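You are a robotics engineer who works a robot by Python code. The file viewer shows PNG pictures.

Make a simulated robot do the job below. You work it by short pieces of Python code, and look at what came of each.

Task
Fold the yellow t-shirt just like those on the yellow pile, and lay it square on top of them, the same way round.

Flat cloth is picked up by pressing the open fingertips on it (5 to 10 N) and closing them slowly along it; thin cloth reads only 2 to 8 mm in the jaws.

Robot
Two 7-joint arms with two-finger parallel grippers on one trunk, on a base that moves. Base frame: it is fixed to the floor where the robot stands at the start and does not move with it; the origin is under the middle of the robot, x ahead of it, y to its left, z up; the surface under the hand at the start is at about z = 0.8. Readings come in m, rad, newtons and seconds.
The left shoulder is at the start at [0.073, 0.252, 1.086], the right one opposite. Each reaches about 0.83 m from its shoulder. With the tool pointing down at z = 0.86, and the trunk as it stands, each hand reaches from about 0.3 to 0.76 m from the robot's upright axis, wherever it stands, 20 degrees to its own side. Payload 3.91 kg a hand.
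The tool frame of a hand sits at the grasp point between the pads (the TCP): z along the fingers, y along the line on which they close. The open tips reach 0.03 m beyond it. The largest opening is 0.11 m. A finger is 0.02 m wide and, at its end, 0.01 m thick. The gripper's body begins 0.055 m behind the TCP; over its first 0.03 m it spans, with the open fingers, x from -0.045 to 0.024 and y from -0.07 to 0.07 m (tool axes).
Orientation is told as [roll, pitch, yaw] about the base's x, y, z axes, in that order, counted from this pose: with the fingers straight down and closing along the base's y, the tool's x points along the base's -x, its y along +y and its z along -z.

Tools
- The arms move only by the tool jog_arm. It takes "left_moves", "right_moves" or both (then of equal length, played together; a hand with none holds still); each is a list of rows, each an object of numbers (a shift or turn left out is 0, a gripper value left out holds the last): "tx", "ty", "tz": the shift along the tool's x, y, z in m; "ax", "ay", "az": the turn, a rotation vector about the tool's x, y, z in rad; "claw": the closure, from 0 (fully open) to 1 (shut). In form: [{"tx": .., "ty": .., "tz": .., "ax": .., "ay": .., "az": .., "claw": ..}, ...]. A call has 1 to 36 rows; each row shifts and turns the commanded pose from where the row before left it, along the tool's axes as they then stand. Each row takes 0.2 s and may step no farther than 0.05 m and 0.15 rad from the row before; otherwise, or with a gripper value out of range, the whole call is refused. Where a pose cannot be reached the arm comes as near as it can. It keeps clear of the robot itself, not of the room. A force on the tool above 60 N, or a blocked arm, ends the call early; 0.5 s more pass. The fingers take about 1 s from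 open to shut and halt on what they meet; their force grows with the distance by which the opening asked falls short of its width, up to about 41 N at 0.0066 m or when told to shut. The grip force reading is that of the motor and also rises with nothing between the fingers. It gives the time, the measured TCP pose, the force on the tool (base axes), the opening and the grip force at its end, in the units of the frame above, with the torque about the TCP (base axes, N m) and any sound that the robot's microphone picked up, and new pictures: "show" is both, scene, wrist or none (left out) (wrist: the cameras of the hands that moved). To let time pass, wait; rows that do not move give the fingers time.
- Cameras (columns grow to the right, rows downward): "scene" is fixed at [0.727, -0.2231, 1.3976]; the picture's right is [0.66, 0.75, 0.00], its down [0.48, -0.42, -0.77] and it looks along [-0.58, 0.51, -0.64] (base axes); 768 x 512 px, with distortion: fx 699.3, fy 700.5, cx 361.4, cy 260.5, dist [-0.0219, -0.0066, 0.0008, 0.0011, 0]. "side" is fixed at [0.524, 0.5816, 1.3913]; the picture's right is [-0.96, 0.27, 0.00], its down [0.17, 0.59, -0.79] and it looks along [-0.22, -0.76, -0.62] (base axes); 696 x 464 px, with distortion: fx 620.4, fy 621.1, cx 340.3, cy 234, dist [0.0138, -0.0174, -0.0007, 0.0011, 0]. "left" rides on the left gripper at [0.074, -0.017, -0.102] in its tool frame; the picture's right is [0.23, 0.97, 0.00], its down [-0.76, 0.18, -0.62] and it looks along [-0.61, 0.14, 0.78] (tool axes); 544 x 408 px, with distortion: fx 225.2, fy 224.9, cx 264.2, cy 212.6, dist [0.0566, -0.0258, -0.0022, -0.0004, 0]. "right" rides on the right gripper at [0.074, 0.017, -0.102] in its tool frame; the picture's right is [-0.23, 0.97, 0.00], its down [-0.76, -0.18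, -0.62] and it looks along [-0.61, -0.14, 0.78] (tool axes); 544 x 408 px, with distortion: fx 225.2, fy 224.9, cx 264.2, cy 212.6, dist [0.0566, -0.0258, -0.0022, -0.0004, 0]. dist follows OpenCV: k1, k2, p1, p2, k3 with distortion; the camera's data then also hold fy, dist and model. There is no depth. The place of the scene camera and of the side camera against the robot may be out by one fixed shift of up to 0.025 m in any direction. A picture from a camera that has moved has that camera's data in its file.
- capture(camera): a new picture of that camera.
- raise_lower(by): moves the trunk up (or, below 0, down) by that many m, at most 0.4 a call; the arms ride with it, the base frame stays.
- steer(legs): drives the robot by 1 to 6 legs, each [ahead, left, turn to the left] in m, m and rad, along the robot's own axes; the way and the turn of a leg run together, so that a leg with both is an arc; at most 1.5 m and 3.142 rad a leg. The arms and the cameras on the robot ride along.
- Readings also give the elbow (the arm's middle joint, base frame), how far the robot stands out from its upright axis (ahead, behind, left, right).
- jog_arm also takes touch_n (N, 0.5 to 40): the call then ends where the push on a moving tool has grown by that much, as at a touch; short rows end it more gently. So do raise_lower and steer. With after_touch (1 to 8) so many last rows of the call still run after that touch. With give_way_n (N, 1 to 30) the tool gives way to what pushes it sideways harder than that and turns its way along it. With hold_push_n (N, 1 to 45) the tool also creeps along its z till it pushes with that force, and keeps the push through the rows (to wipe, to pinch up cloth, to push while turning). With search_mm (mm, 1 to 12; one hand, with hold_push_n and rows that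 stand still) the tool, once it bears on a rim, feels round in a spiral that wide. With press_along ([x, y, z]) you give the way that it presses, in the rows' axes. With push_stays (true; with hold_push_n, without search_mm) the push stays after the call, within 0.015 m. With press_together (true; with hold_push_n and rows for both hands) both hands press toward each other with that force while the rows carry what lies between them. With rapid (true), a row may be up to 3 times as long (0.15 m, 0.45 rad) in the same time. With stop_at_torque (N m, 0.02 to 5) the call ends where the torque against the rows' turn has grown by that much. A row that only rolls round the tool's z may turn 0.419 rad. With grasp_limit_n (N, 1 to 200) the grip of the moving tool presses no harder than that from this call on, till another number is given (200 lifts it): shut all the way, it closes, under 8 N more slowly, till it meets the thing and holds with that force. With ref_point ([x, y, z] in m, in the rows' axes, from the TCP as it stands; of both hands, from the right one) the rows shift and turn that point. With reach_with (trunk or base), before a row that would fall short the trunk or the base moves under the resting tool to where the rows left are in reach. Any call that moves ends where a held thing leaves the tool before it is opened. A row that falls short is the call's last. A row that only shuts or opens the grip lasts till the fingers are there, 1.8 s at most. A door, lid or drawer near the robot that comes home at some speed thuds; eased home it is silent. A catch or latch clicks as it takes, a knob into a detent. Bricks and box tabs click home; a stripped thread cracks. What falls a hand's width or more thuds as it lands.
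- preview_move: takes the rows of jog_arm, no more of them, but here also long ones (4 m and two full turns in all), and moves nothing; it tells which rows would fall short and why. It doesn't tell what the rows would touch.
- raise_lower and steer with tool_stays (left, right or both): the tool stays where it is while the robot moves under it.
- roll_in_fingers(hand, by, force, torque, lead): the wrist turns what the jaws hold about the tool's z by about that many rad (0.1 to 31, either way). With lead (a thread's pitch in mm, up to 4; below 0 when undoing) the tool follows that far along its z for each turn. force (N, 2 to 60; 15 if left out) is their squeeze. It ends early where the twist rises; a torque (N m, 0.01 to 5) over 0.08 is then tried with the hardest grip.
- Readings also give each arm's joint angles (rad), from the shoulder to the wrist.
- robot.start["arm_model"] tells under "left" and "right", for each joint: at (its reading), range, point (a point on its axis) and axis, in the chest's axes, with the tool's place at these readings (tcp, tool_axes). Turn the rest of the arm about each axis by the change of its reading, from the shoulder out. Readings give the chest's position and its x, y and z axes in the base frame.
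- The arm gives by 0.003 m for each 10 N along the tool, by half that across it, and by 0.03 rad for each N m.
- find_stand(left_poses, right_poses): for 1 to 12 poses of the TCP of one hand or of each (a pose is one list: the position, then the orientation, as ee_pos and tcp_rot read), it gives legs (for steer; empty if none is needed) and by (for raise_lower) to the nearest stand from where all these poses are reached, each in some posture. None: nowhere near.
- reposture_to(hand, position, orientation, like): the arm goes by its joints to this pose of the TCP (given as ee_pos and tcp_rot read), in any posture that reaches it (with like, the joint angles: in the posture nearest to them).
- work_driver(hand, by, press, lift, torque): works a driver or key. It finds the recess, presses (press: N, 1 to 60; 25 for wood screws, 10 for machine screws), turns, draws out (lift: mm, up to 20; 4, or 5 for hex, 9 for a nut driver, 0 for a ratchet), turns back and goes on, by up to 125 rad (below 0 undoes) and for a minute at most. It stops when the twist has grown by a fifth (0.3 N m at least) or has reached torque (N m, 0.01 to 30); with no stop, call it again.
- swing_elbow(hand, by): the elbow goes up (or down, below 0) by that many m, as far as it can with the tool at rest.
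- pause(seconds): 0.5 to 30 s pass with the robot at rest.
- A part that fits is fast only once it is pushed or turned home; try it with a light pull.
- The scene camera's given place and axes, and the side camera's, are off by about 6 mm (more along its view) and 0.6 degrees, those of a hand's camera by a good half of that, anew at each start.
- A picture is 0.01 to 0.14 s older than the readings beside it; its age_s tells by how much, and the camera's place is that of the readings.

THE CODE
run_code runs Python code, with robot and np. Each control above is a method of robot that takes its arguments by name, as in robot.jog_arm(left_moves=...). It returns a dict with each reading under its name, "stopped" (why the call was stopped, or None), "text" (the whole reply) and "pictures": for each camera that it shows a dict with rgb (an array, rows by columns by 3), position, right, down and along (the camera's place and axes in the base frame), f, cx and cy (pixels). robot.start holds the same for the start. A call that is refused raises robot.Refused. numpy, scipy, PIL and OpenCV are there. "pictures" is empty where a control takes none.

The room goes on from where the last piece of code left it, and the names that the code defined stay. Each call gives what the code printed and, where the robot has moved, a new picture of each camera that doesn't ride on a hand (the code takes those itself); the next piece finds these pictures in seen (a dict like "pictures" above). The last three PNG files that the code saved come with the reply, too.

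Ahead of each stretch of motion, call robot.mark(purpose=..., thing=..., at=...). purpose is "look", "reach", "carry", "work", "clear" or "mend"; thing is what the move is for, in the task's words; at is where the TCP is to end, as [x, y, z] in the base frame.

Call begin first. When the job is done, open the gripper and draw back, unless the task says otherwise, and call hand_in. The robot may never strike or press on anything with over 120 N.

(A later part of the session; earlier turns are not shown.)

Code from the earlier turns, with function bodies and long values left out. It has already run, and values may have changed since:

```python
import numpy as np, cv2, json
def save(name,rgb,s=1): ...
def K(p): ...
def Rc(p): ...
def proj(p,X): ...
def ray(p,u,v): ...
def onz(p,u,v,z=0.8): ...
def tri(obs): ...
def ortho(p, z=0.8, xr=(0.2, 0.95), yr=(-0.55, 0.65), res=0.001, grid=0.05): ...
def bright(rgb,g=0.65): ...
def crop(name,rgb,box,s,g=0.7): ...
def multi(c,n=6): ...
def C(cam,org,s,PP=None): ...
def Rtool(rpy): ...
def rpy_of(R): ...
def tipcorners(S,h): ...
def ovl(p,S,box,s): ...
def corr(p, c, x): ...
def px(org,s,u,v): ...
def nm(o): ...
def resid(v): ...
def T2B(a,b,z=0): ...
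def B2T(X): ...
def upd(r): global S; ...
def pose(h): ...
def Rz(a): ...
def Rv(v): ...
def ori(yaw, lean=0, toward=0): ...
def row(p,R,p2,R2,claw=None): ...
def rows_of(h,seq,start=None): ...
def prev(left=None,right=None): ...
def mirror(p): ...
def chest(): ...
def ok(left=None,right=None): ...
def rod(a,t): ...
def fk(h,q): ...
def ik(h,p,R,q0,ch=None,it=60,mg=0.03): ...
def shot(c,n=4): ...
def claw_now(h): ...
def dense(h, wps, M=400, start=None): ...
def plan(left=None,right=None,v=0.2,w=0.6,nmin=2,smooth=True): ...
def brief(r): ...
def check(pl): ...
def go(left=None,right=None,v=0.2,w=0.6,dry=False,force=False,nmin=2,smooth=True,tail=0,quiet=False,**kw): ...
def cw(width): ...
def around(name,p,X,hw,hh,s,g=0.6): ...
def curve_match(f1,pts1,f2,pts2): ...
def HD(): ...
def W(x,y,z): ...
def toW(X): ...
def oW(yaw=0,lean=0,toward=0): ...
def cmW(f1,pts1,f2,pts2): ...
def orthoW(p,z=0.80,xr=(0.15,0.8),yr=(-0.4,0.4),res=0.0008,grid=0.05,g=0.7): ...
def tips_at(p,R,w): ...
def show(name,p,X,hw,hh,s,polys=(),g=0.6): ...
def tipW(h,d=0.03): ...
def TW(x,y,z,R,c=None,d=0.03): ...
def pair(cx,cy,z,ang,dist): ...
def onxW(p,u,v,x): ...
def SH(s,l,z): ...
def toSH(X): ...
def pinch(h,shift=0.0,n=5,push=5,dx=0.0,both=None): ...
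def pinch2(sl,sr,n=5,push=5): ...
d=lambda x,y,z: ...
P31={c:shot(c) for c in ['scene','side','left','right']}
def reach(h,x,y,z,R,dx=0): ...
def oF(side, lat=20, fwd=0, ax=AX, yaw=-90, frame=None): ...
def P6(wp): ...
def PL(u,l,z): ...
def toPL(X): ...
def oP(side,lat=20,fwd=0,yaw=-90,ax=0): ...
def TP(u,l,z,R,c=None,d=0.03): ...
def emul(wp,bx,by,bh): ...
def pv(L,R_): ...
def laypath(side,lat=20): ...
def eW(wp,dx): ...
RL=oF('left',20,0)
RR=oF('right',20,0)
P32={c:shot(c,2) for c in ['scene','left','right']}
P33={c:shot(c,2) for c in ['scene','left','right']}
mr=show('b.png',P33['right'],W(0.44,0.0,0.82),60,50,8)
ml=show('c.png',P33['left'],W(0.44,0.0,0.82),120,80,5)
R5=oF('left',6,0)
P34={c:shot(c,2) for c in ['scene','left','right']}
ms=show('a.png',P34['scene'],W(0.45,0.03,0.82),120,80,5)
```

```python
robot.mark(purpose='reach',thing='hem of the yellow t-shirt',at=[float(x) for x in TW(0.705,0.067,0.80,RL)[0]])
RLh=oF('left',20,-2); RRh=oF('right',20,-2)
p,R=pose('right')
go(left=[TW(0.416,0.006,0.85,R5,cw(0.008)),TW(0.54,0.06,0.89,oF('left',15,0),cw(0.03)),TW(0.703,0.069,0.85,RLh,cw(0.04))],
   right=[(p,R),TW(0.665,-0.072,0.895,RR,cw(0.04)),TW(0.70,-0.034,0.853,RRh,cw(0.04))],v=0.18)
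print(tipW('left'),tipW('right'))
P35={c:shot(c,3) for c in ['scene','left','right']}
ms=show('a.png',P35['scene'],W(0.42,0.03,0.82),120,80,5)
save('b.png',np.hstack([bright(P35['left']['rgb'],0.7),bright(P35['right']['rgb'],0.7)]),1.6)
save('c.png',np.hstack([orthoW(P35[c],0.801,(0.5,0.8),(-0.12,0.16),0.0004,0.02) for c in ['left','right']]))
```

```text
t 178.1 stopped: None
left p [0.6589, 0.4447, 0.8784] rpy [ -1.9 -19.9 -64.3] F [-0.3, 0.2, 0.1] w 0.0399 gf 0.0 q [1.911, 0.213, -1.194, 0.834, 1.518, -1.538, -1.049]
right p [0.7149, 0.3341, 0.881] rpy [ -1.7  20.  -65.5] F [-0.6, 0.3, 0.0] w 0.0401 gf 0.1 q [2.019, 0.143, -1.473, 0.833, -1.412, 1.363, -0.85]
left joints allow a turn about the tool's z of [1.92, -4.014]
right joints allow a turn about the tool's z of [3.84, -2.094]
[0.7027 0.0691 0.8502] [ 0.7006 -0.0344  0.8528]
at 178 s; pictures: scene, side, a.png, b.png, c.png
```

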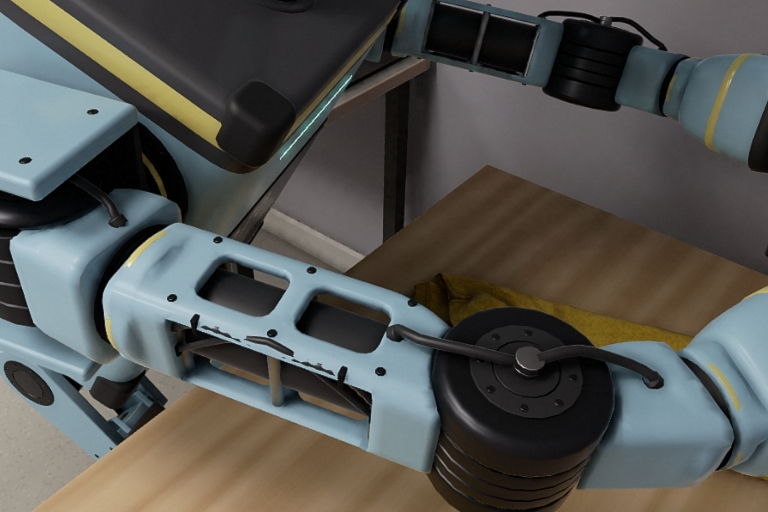

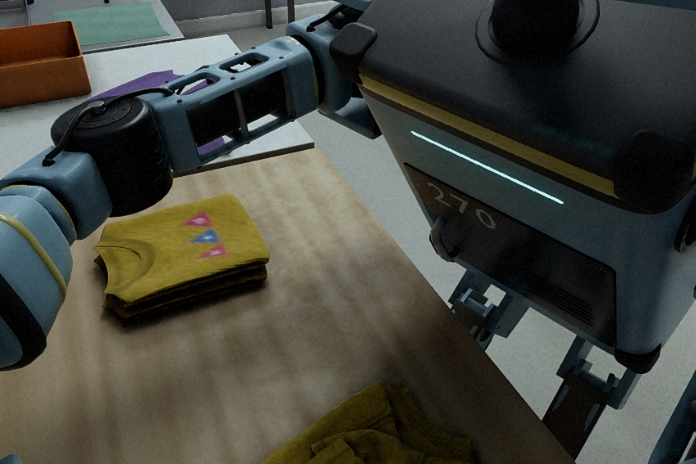

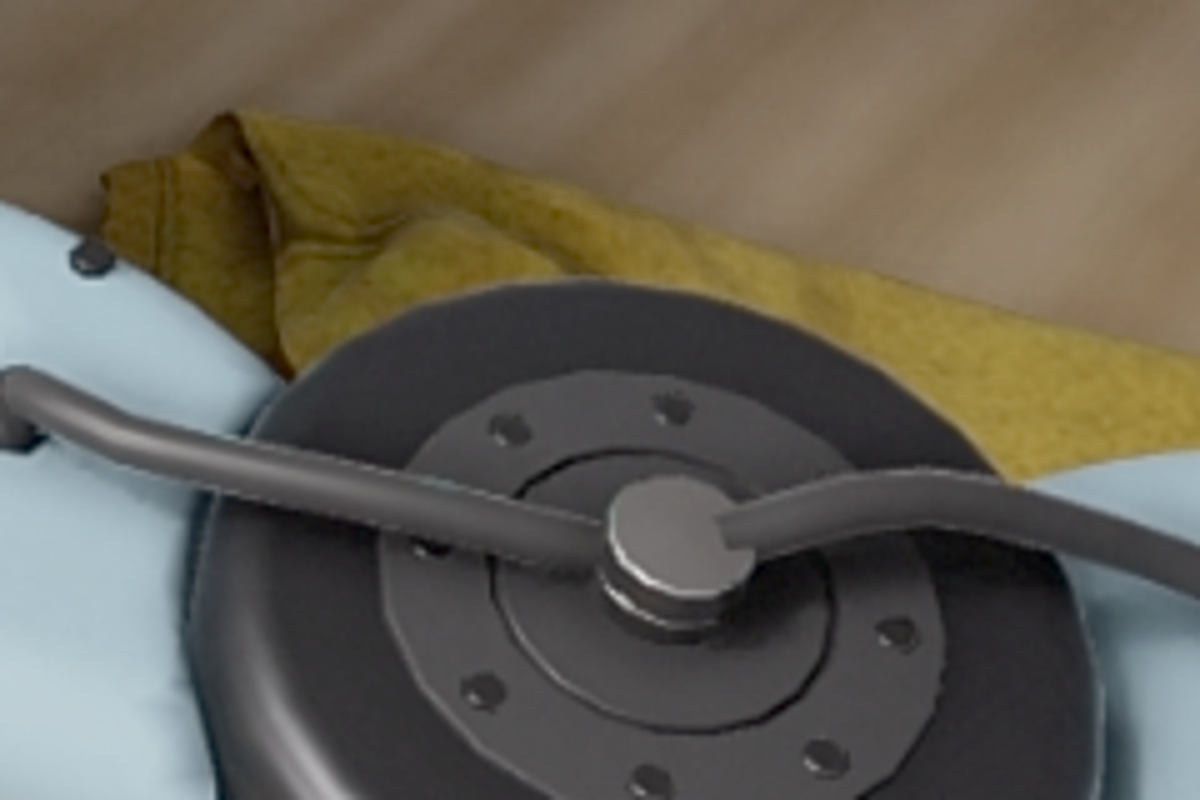

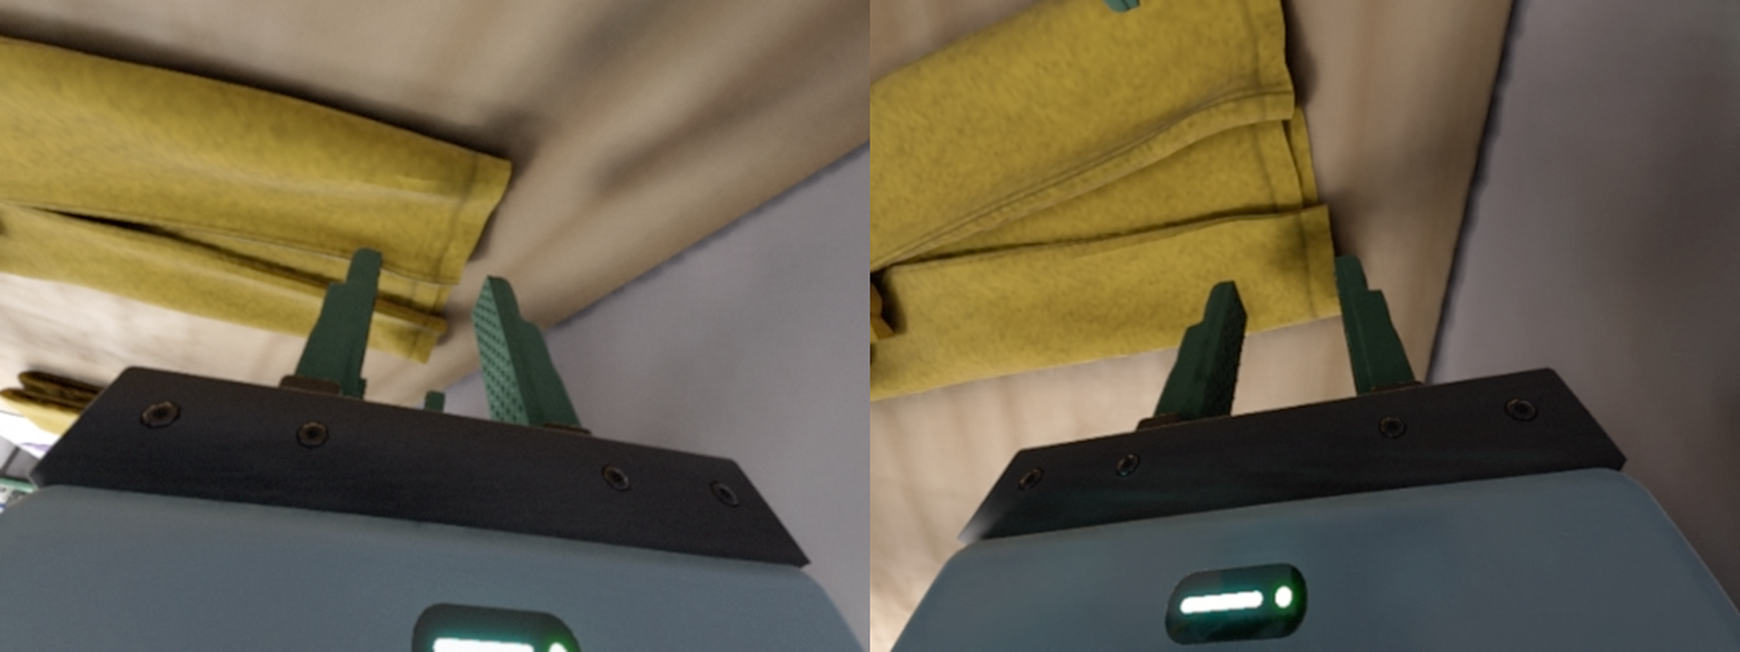

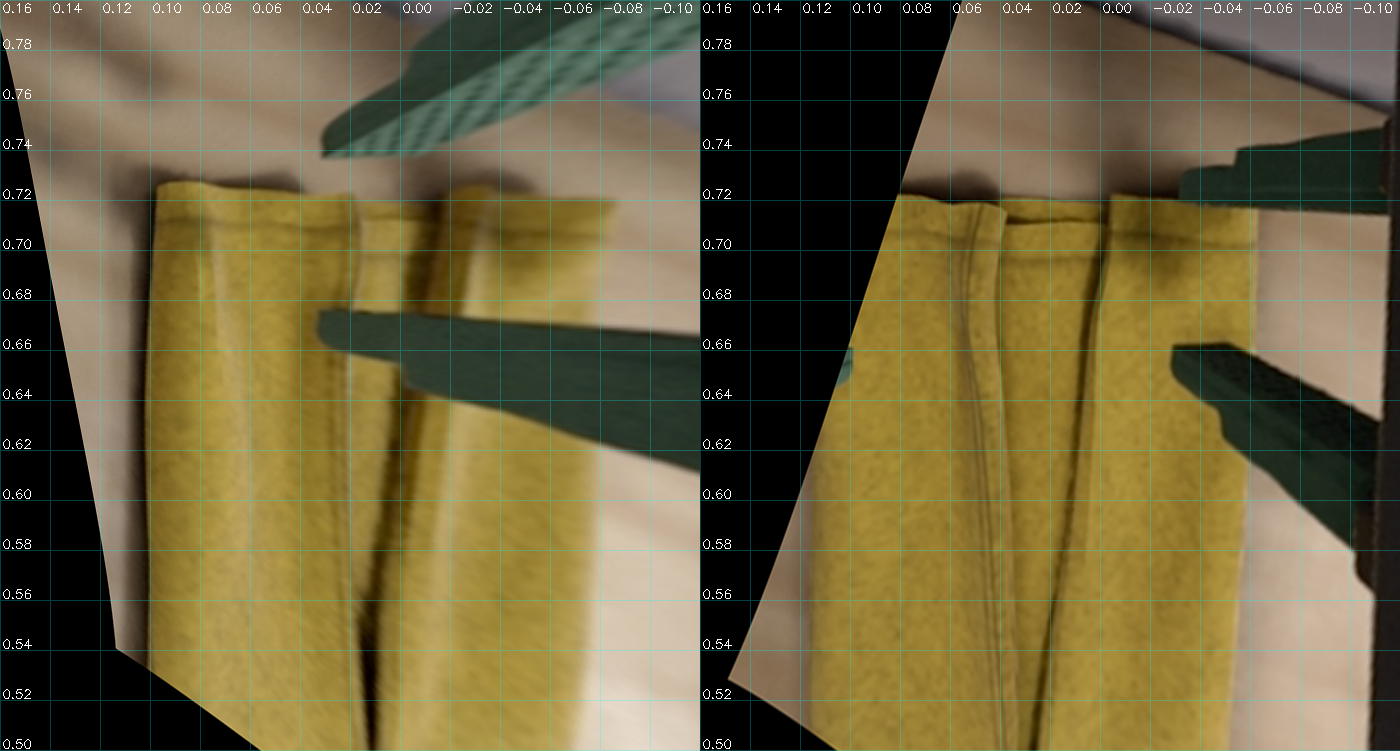

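```python
RLh=oF('left',20,-5); RRh=oF('right',20,-5)
go(left=[TW(0.711,0.068,0.825,RLh,cw(0.034)),TW(0.712,0.068,0.811,RLh)],right=[TW(0.707,-0.034,0.828,RRh,cw(0.034)),TW(0.708,-0.034,0.814,RRh)],v=0.08,quiet=True)
r=upd(robot.jog_arm(left_moves=[{}]*4,right_moves=[{}]*4,hold_push_n=5)); brief(r)
print(tipW('left'),tipW('right'),r['left_ft_torque'],r['right_ft_torque'])
P36={c:shot(c,2) for c in ['left','right']}
save('b.png',np.hstack([crop(None,P36[c]['rgb'],(130,60,400,280),3.2) for c in ['left','right']]))
```

```text
t 180.8 stopped: None
left p [0.6689, 0.4461, 0.8326] rpy [ -5.2 -19.9 -63.1] F [-0.4, 0.4, 1.2] w 0.0337 gf 0.1 q [1.89, 0.073, -1.192, 0.522, 1.51, -1.518, -1.216]
right p [0.7215, 0.3408, 0.8408] rpy [ -4.2  19.6 -66.8] F [-5.7, -1.8, 3.3] w 0.0343 gf 0.0 q [1.965, 0.033, -1.475, 0.597, -1.401, 1.363, -0.974]
left joints allow a turn about the tool's z of [1.745, -4.189]
right joints allow a turn about the tool's z of [4.014, -1.92]
[0.7106 0.0656 0.8045] [ 0.7085 -0.0318  0.8126] [0.01, 0.0, 0.01] [-0.02, -0.61, -0.22]
at 181 s; pictures: scene, side, b.png
```

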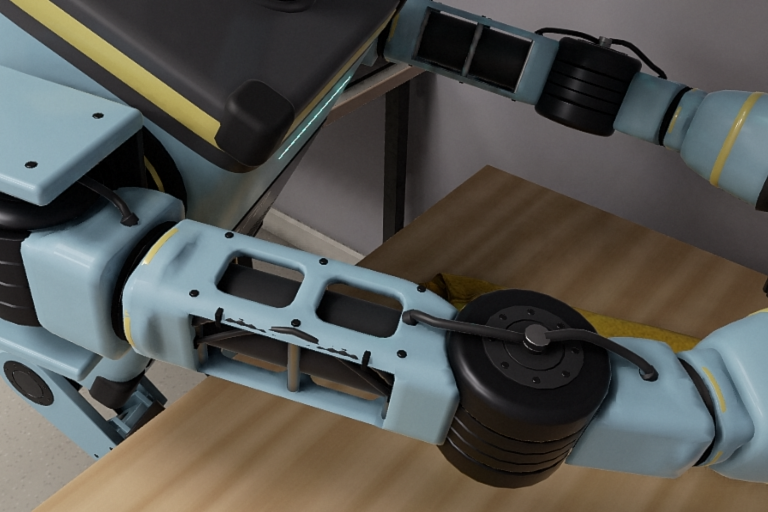

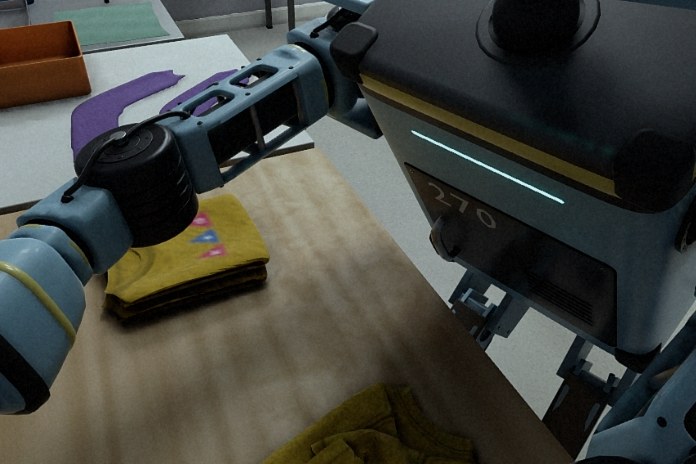

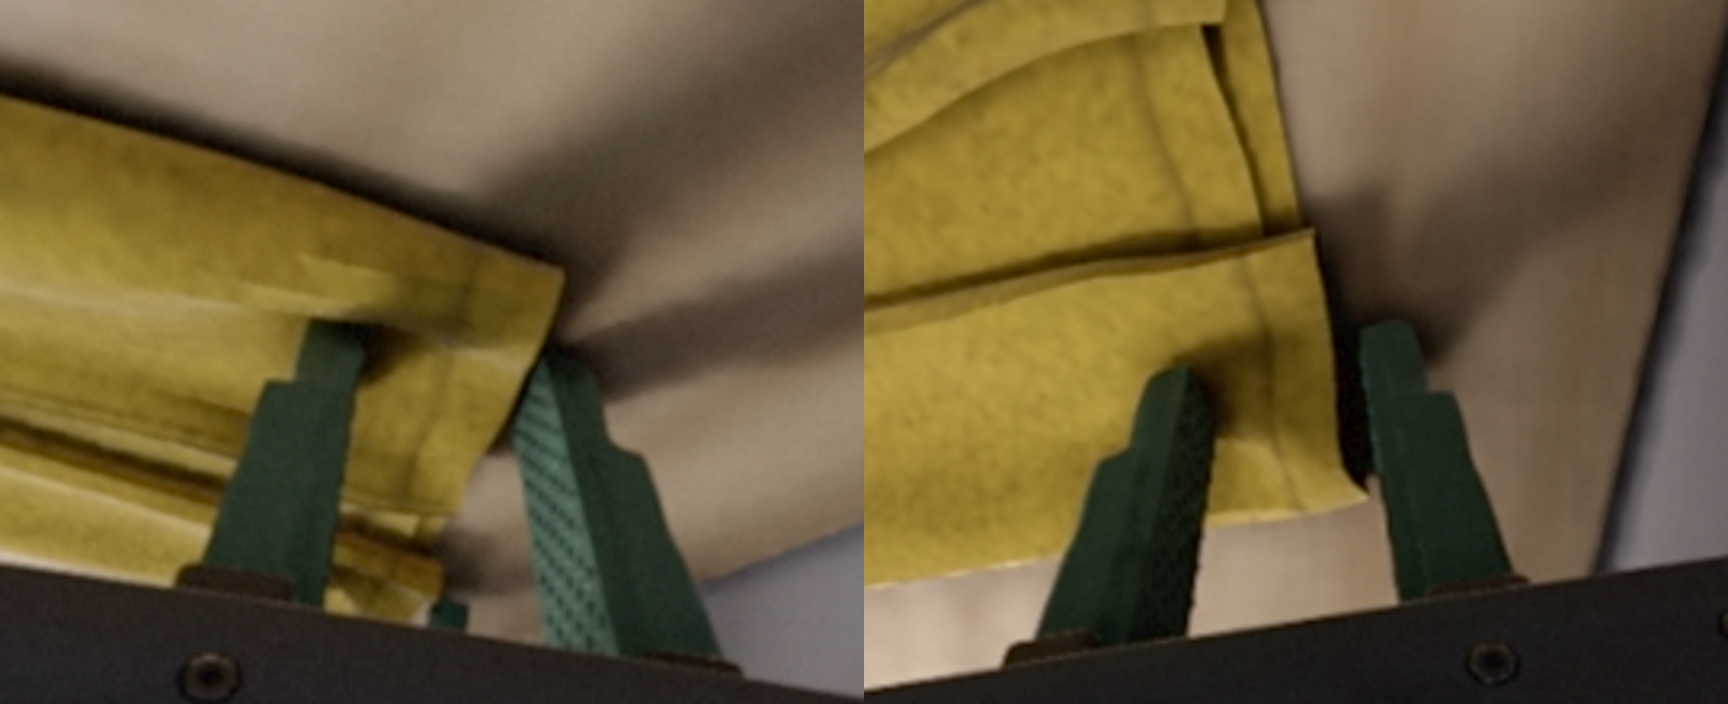

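```python
print(np.round(toW(pose('right')[0]+pose('right')[1][:,1])-toW(pose('right')[0]),3))
r=upd(robot.jog_arm(left_moves=[{}]*5,right_moves=[{'ty':-0.003},{'ty':-0.002},{},{},{}],hold_push_n=5)); brief(r)
print(tipW('left'),tipW('right'),r['left_ft_torque'],r['right_ft_torque'])
P36={c:shot(c,2) for c in ['left','right']}
save('b.png',np.hstack([crop(None,P36[c]['rgb'],(130,60,400,280),3.2) for c in ['left','right']]))
```

```text
[ 0.995 -0.066 -0.069]
t 182.0 stopped: None
left p [0.6695, 0.4452, 0.8318] rpy [ -5.2 -20.  -63.2] F [-0.3, 0.9, 5.2] w 0.0337 gf 0.5 q [1.888, 0.072, -1.192, 0.52, 1.508, -1.517, -1.218]
right p [0.7161, 0.3384, 0.8378] rpy [ -5.6  20.  -66.8] F [0.7, -0.3, 4.1] w 0.0342 gf 0.1 q [1.958, 0.042, -1.471, 0.614, -1.391, 1.375, -0.97]
left joints allow a turn about the tool's z of [1.745, -4.189]
right joints allow a turn about the tool's z of [4.014, -1.92]
[0.7107 0.0645 0.8037] [ 0.7019 -0.031   0.8097] [-0.02, 0.01, -0.02] [-0.12, 0.11, 0.1]
at 182 s; pictures: scene, side, b.png
```

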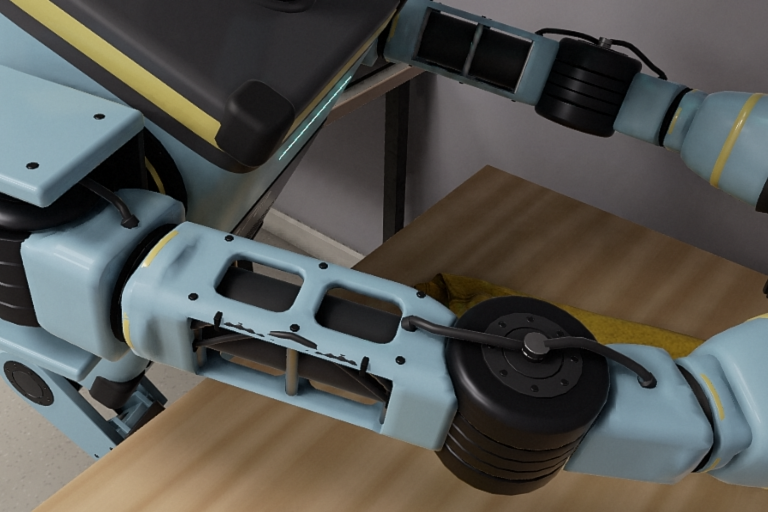

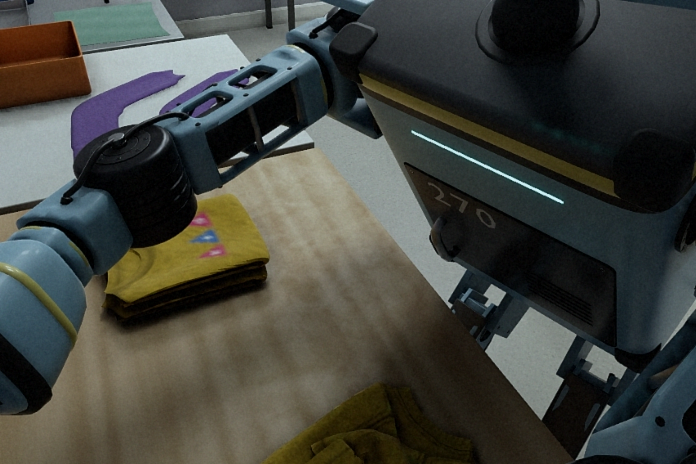

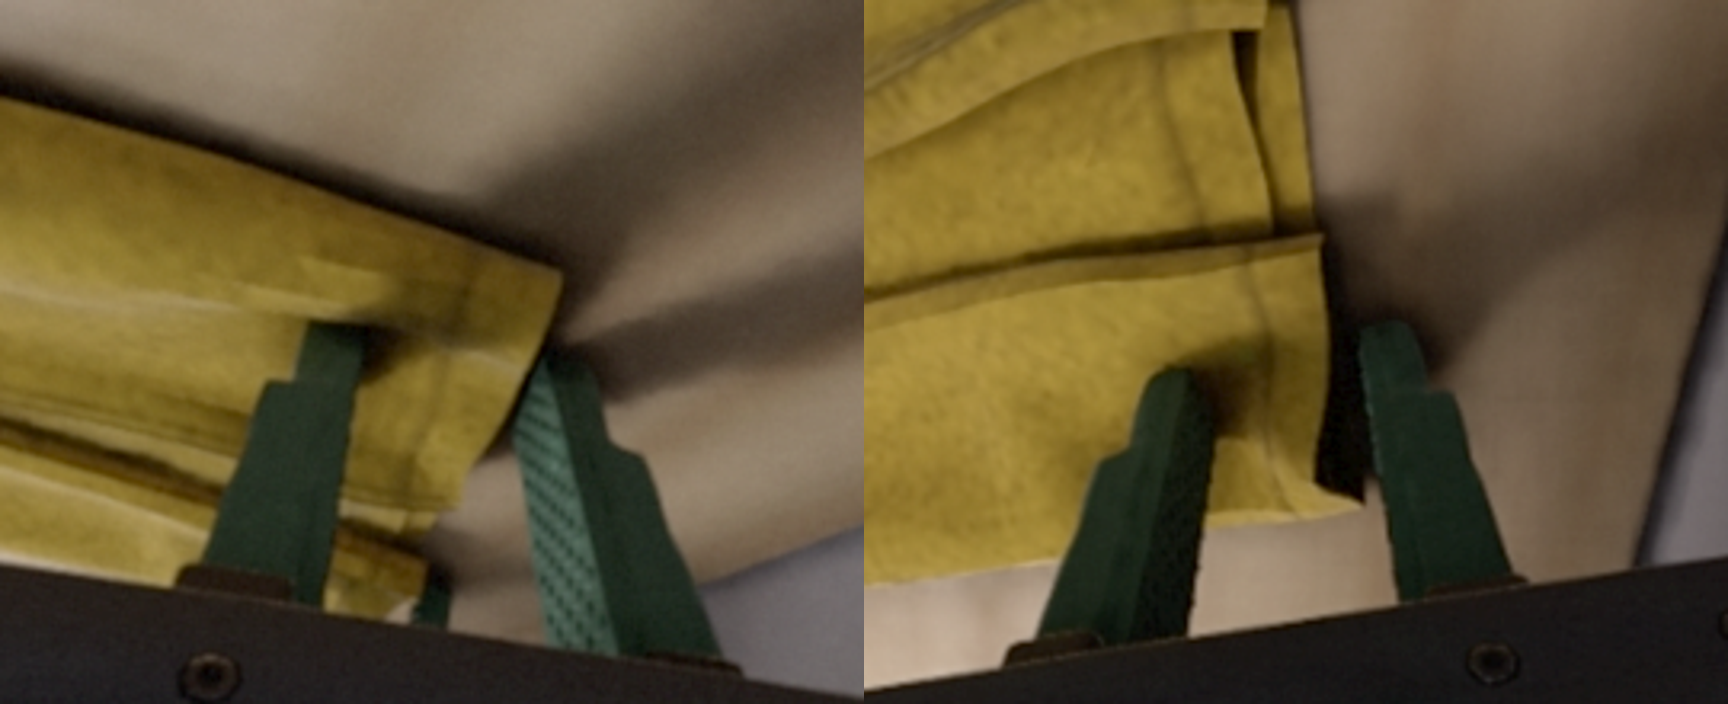

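```python
r=pinch2(-0.015,-0.015,n=6,push=5)
print(tipW('left'),tipW('right'),r['left_ft_torque'],r['right_ft_torque'])
P37={c:shot(c,2) for c in ['left','right']}
save('b.png',np.hstack([crop(None,P37[c]['rgb'],(130,60,400,280),3.2) for c in ['left','right']]))
```

```text
t 183.8 stopped: None
left p [0.6569, 0.4382, 0.833] rpy [ -5.1 -19.8 -63.1] F [1.1, 0.3, 5.1] w 0.0058 gf 8.4 q [1.85, 0.162, -1.189, 0.735, 1.499, -1.52, -1.101]
right p [0.7025, 0.3328, 0.8392] rpy [ -5.4  20.3 -66.6] F [1.3, 1.2, 5.4] w 0.0051 gf 3.9 q [1.95, 0.12, -1.477, 0.794, -1.403, 1.349, -0.874]
left joints allow a turn about the tool's z of [1.745, -4.014]
right joints allow a turn about the tool's z of [3.84, -2.094]
[0.6964 0.0644 0.8049] [ 0.6874 -0.0294  0.8112] [0.0, -0.06, 0.01] [-0.08, 0.11, 0.11]
at 184 s; pictures: scene, side, b.png
```

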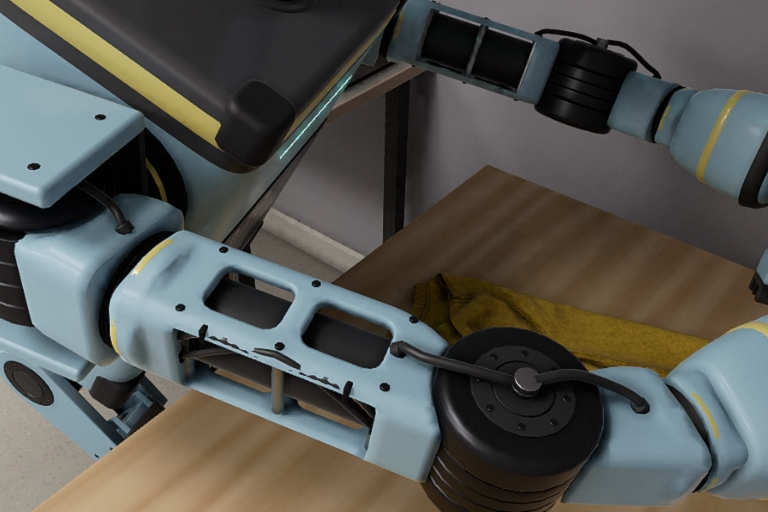

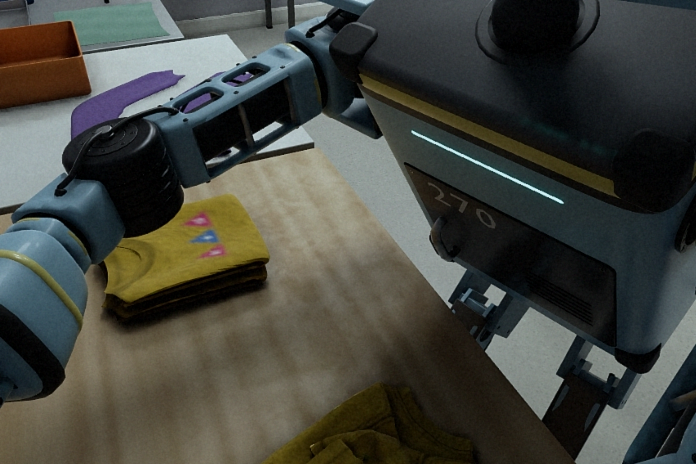

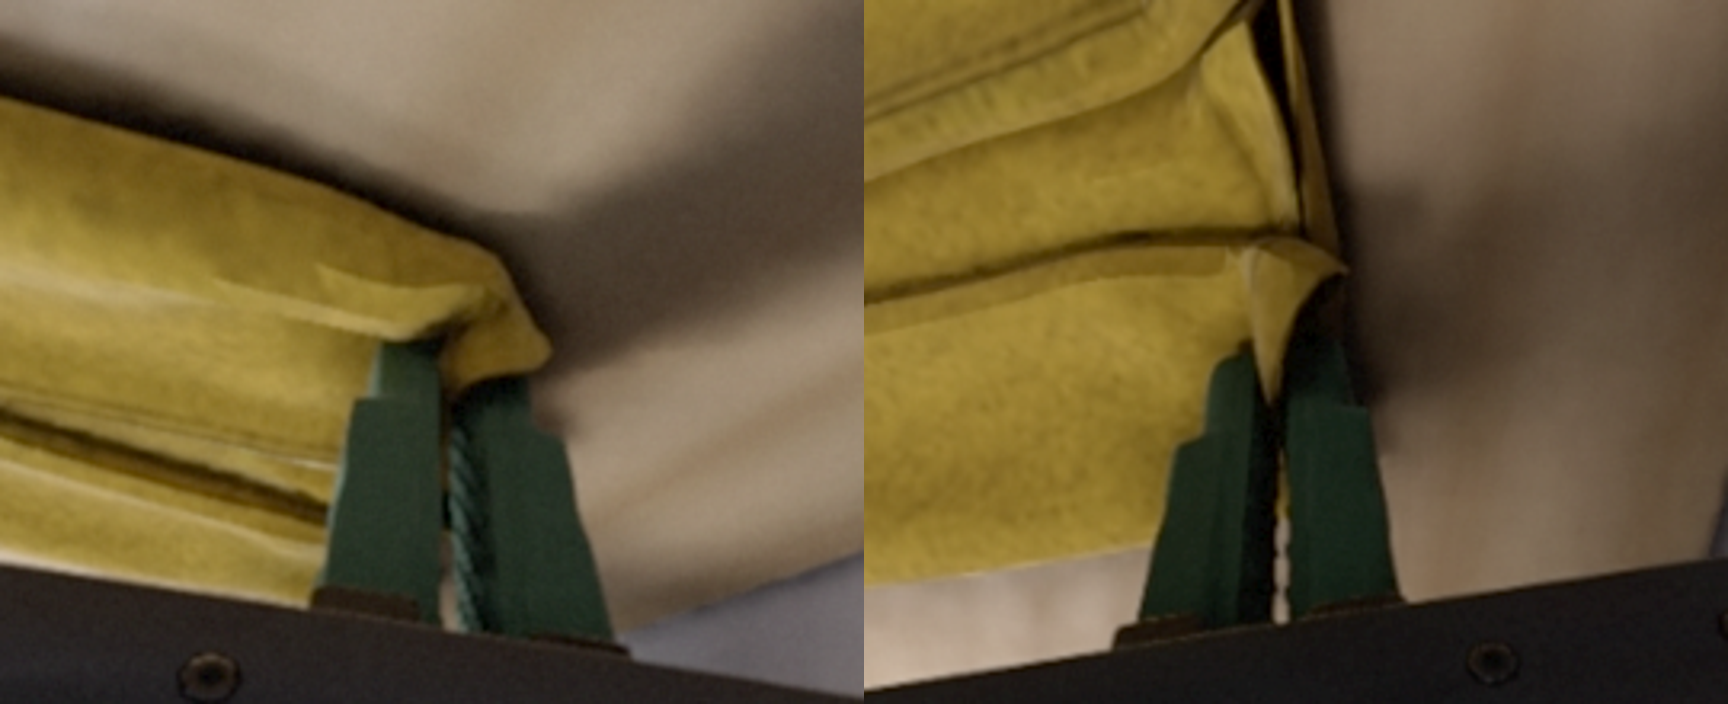

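```python
robot.mark(purpose='work',thing='yellow t-shirt',at=[float(x) for x in TW(0.325,0.083,0.825,oF('left',15,25))[0]])
def both(x,y,z,fwd,ll=20,lr=20,sep=0.094,skew=0.007,dzr=0.006,c=None):
    return TW(x+skew/2,y+sep/2,z,oF('left',ll,fwd),c),TW(x-skew/2,y-sep/2,z+dzr,oF('right',lr,fwd),c)
def run(wps,**k): return go(left=[w[0] for w in wps],right=[w[1] for w in wps],**k)
run([both(0.682,0.018,0.838,-5),both(0.645,0.02,0.895,-5),both(0.595,0.023,0.94,-2)],v=0.12)
print(tipW('left'),tipW('right'))
P38={c:shot(c,2) for c in ['scene','left','right']}
save('b.png',np.hstack([bright(P38['left']['rgb'],0.7),bright(P38['right']['rgb'],0.7)]),1.6)
```

```text
t 186.2 stopped: None
left p [0.5669, 0.3967, 0.9659] rpy [ -2.5 -19.8 -64.1] F [-0.2, -0.2, -0.1] w 0.003 gf 41.0 q [1.899, 0.454, -1.084, 1.492, 1.588, -1.689, -0.614]
right p [0.6143, 0.292, 0.9716] rpy [ -2.7  19.7 -66.1] F [-0.3, 0.5, -0.3] w 0.0032 gf 40.7 q [2.129, 0.368, -1.422, 1.473, -1.391, 1.429, -0.391]
left joints allow a turn about the tool's z of [2.269, -3.665]
right joints allow a turn about the tool's z of [3.491, -2.618]
[0.5986 0.0707 0.9377] [ 0.5917 -0.0237  0.9434]
at 186 s; pictures: scene, side, b.png
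```

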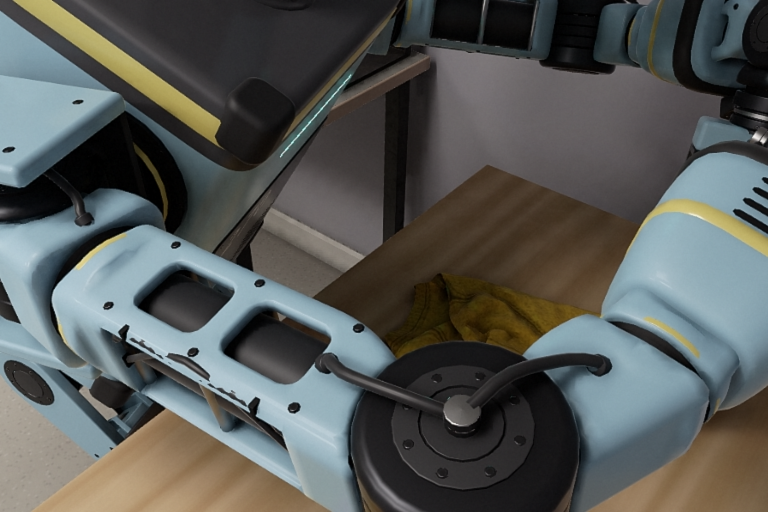

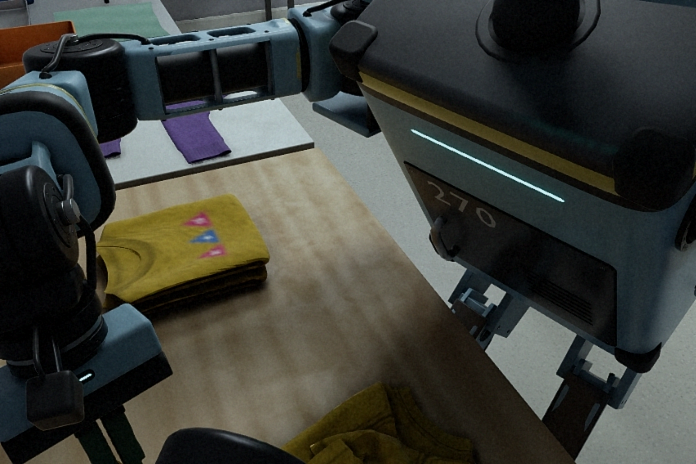

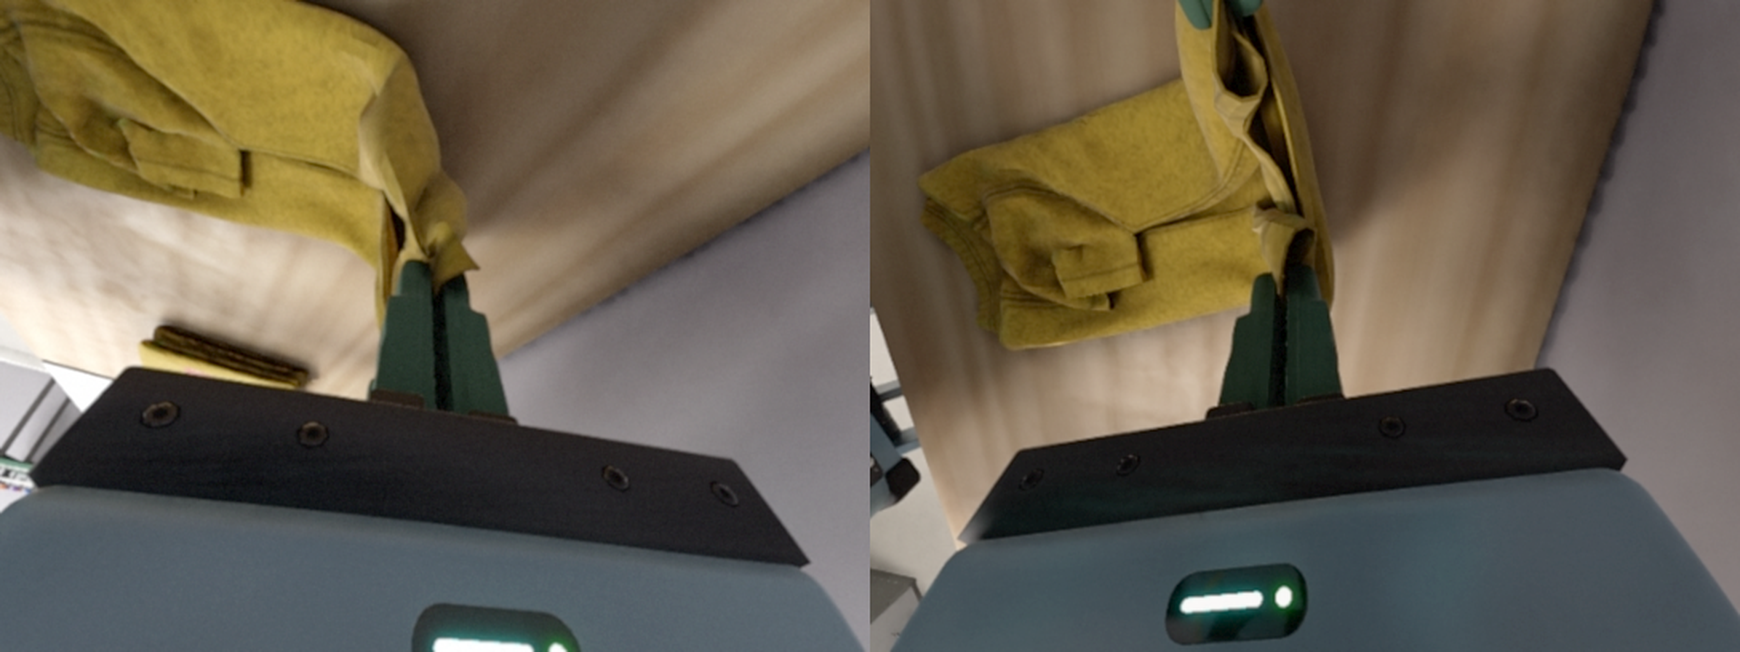

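```python
r=upd(robot.steer(legs=[[-0.10,0.0,0]])); print(r['stopped'],r['time'],r['robot x, y, heading'],np.round(toW(np.r_[r['robot x, y, heading'][:2],0]),4))
print(tipW('left'),tipW('right'))
P39={c:shot(c,3) for c in ['scene','side','left','right']}
save('b.png',np.hstack([bright(P39['left']['rgb'],0.7),bright(P39['right']['rgb'],0.7)]),1.6)
save('c.png',np.hstack([orthoW(P39[c],0.805,(0.24,0.6),(-0.10,0.18),0.0005,0.02) for c in ['left','right','side']]))
```

```text
None 188.0 [0.034, -0.0037, 0.497] [-0.0588 -0.0177  0.    ]
[0.4998 0.07   0.9378] [ 0.4926 -0.0241  0.9438]
at 188 s; pictures: scene, side, b.png, c.png
```

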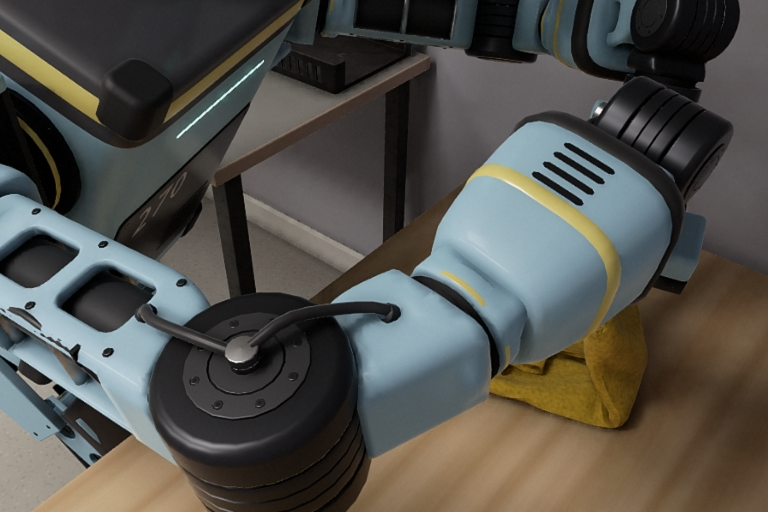

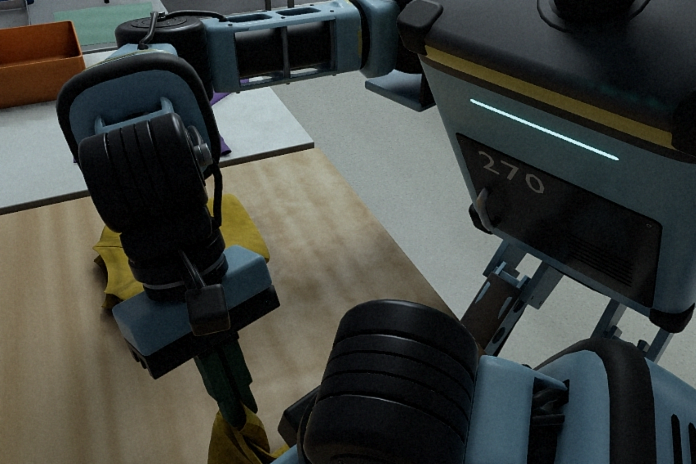

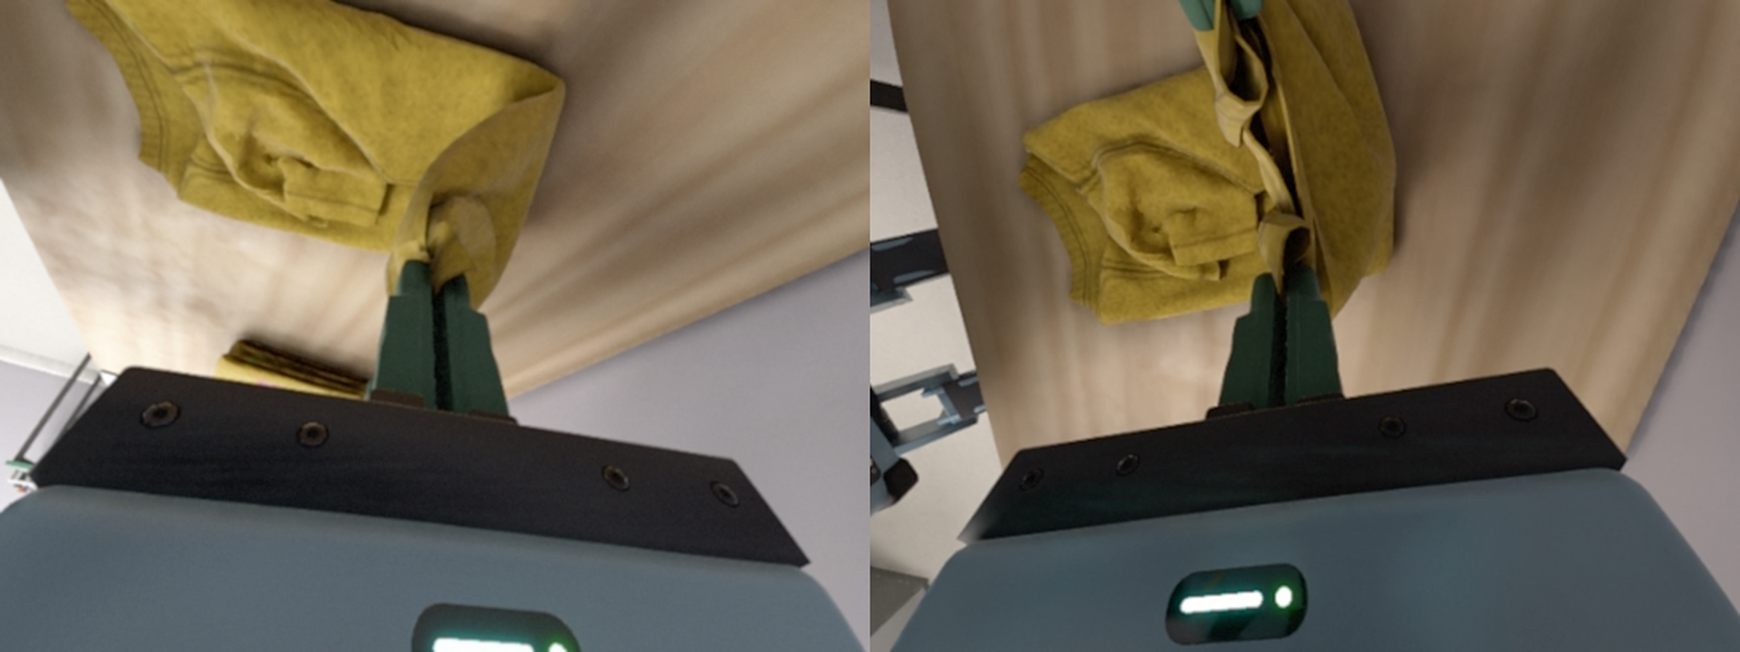

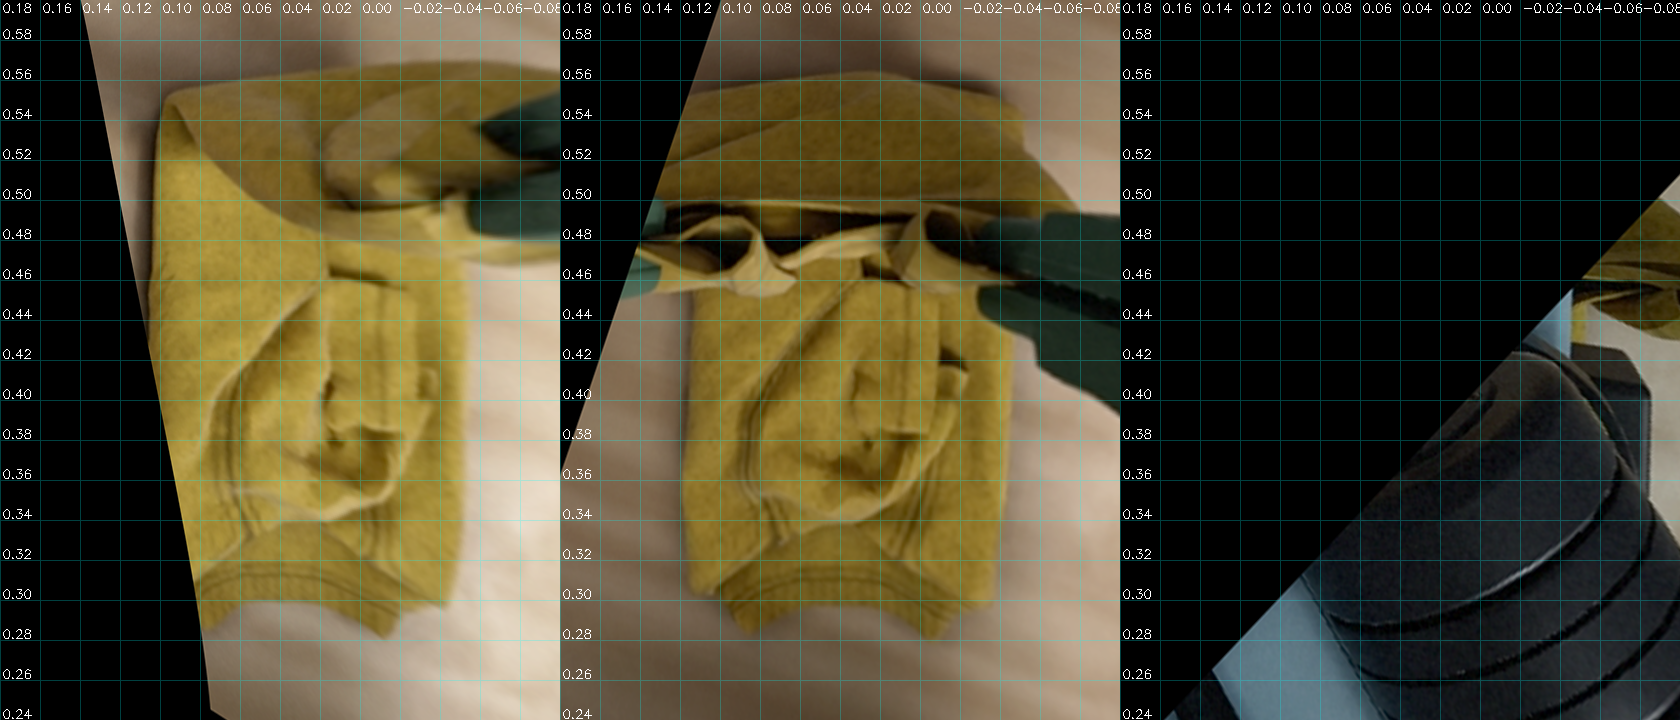

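```python
run([both(0.425,0.031,0.925,12,18,22,skew=0.006),both(0.365,0.035,0.882,20,17,23,skew=0.005),both(0.333,0.038,0.843,24,16,24,skew=0.004,dzr=0.004),both(0.323,0.0385,0.822,25,16,24,skew=0.004,dzr=0.004)],v=0.11)
print(tipW('left'),tipW('right'))
P40={c:shot(c,3) for c in ['scene','side','left','right']}
save('b.png',np.hstack([bright(P40['left']['rgb'],0.7),bright(P40['right']['rgb'],0.7)]),1.6)
save('c.png',np.hstack([orthoW(P40[c],0.81,(0.24,0.6),(-0.10,0.18),0.0005,0.02) for c in ['left','right','scene']]))
```

```text
t 191.1 stopped: None
left p [0.3105, 0.2716, 0.8477] rpy [ 25.6 -14.2 -71.9] F [-0.1, 0.2, 1.3] w 0.0029 gf 40.8 q [1.539, 0.778, -1.319, 2.51, 0.787, -1.497, -0.086]
right p [0.3582, 0.1695, 0.8511] rpy [ 27.   21.8 -54.4] F [0.0, 0.4, -0.1] w 0.0032 gf 40.6 q [1.925, 0.468, -1.73, 2.4, -2.423, 1.33, 0.431]
left joints allow a turn about the tool's z of [0.0, 0.0]
right joints allow a turn about the tool's z of [3.491, -4.712]
[0.3269 0.0839 0.8215] [ 0.321  -0.0082  0.8263]
at 191 s; pictures: scene, side, b.png, c.png
```

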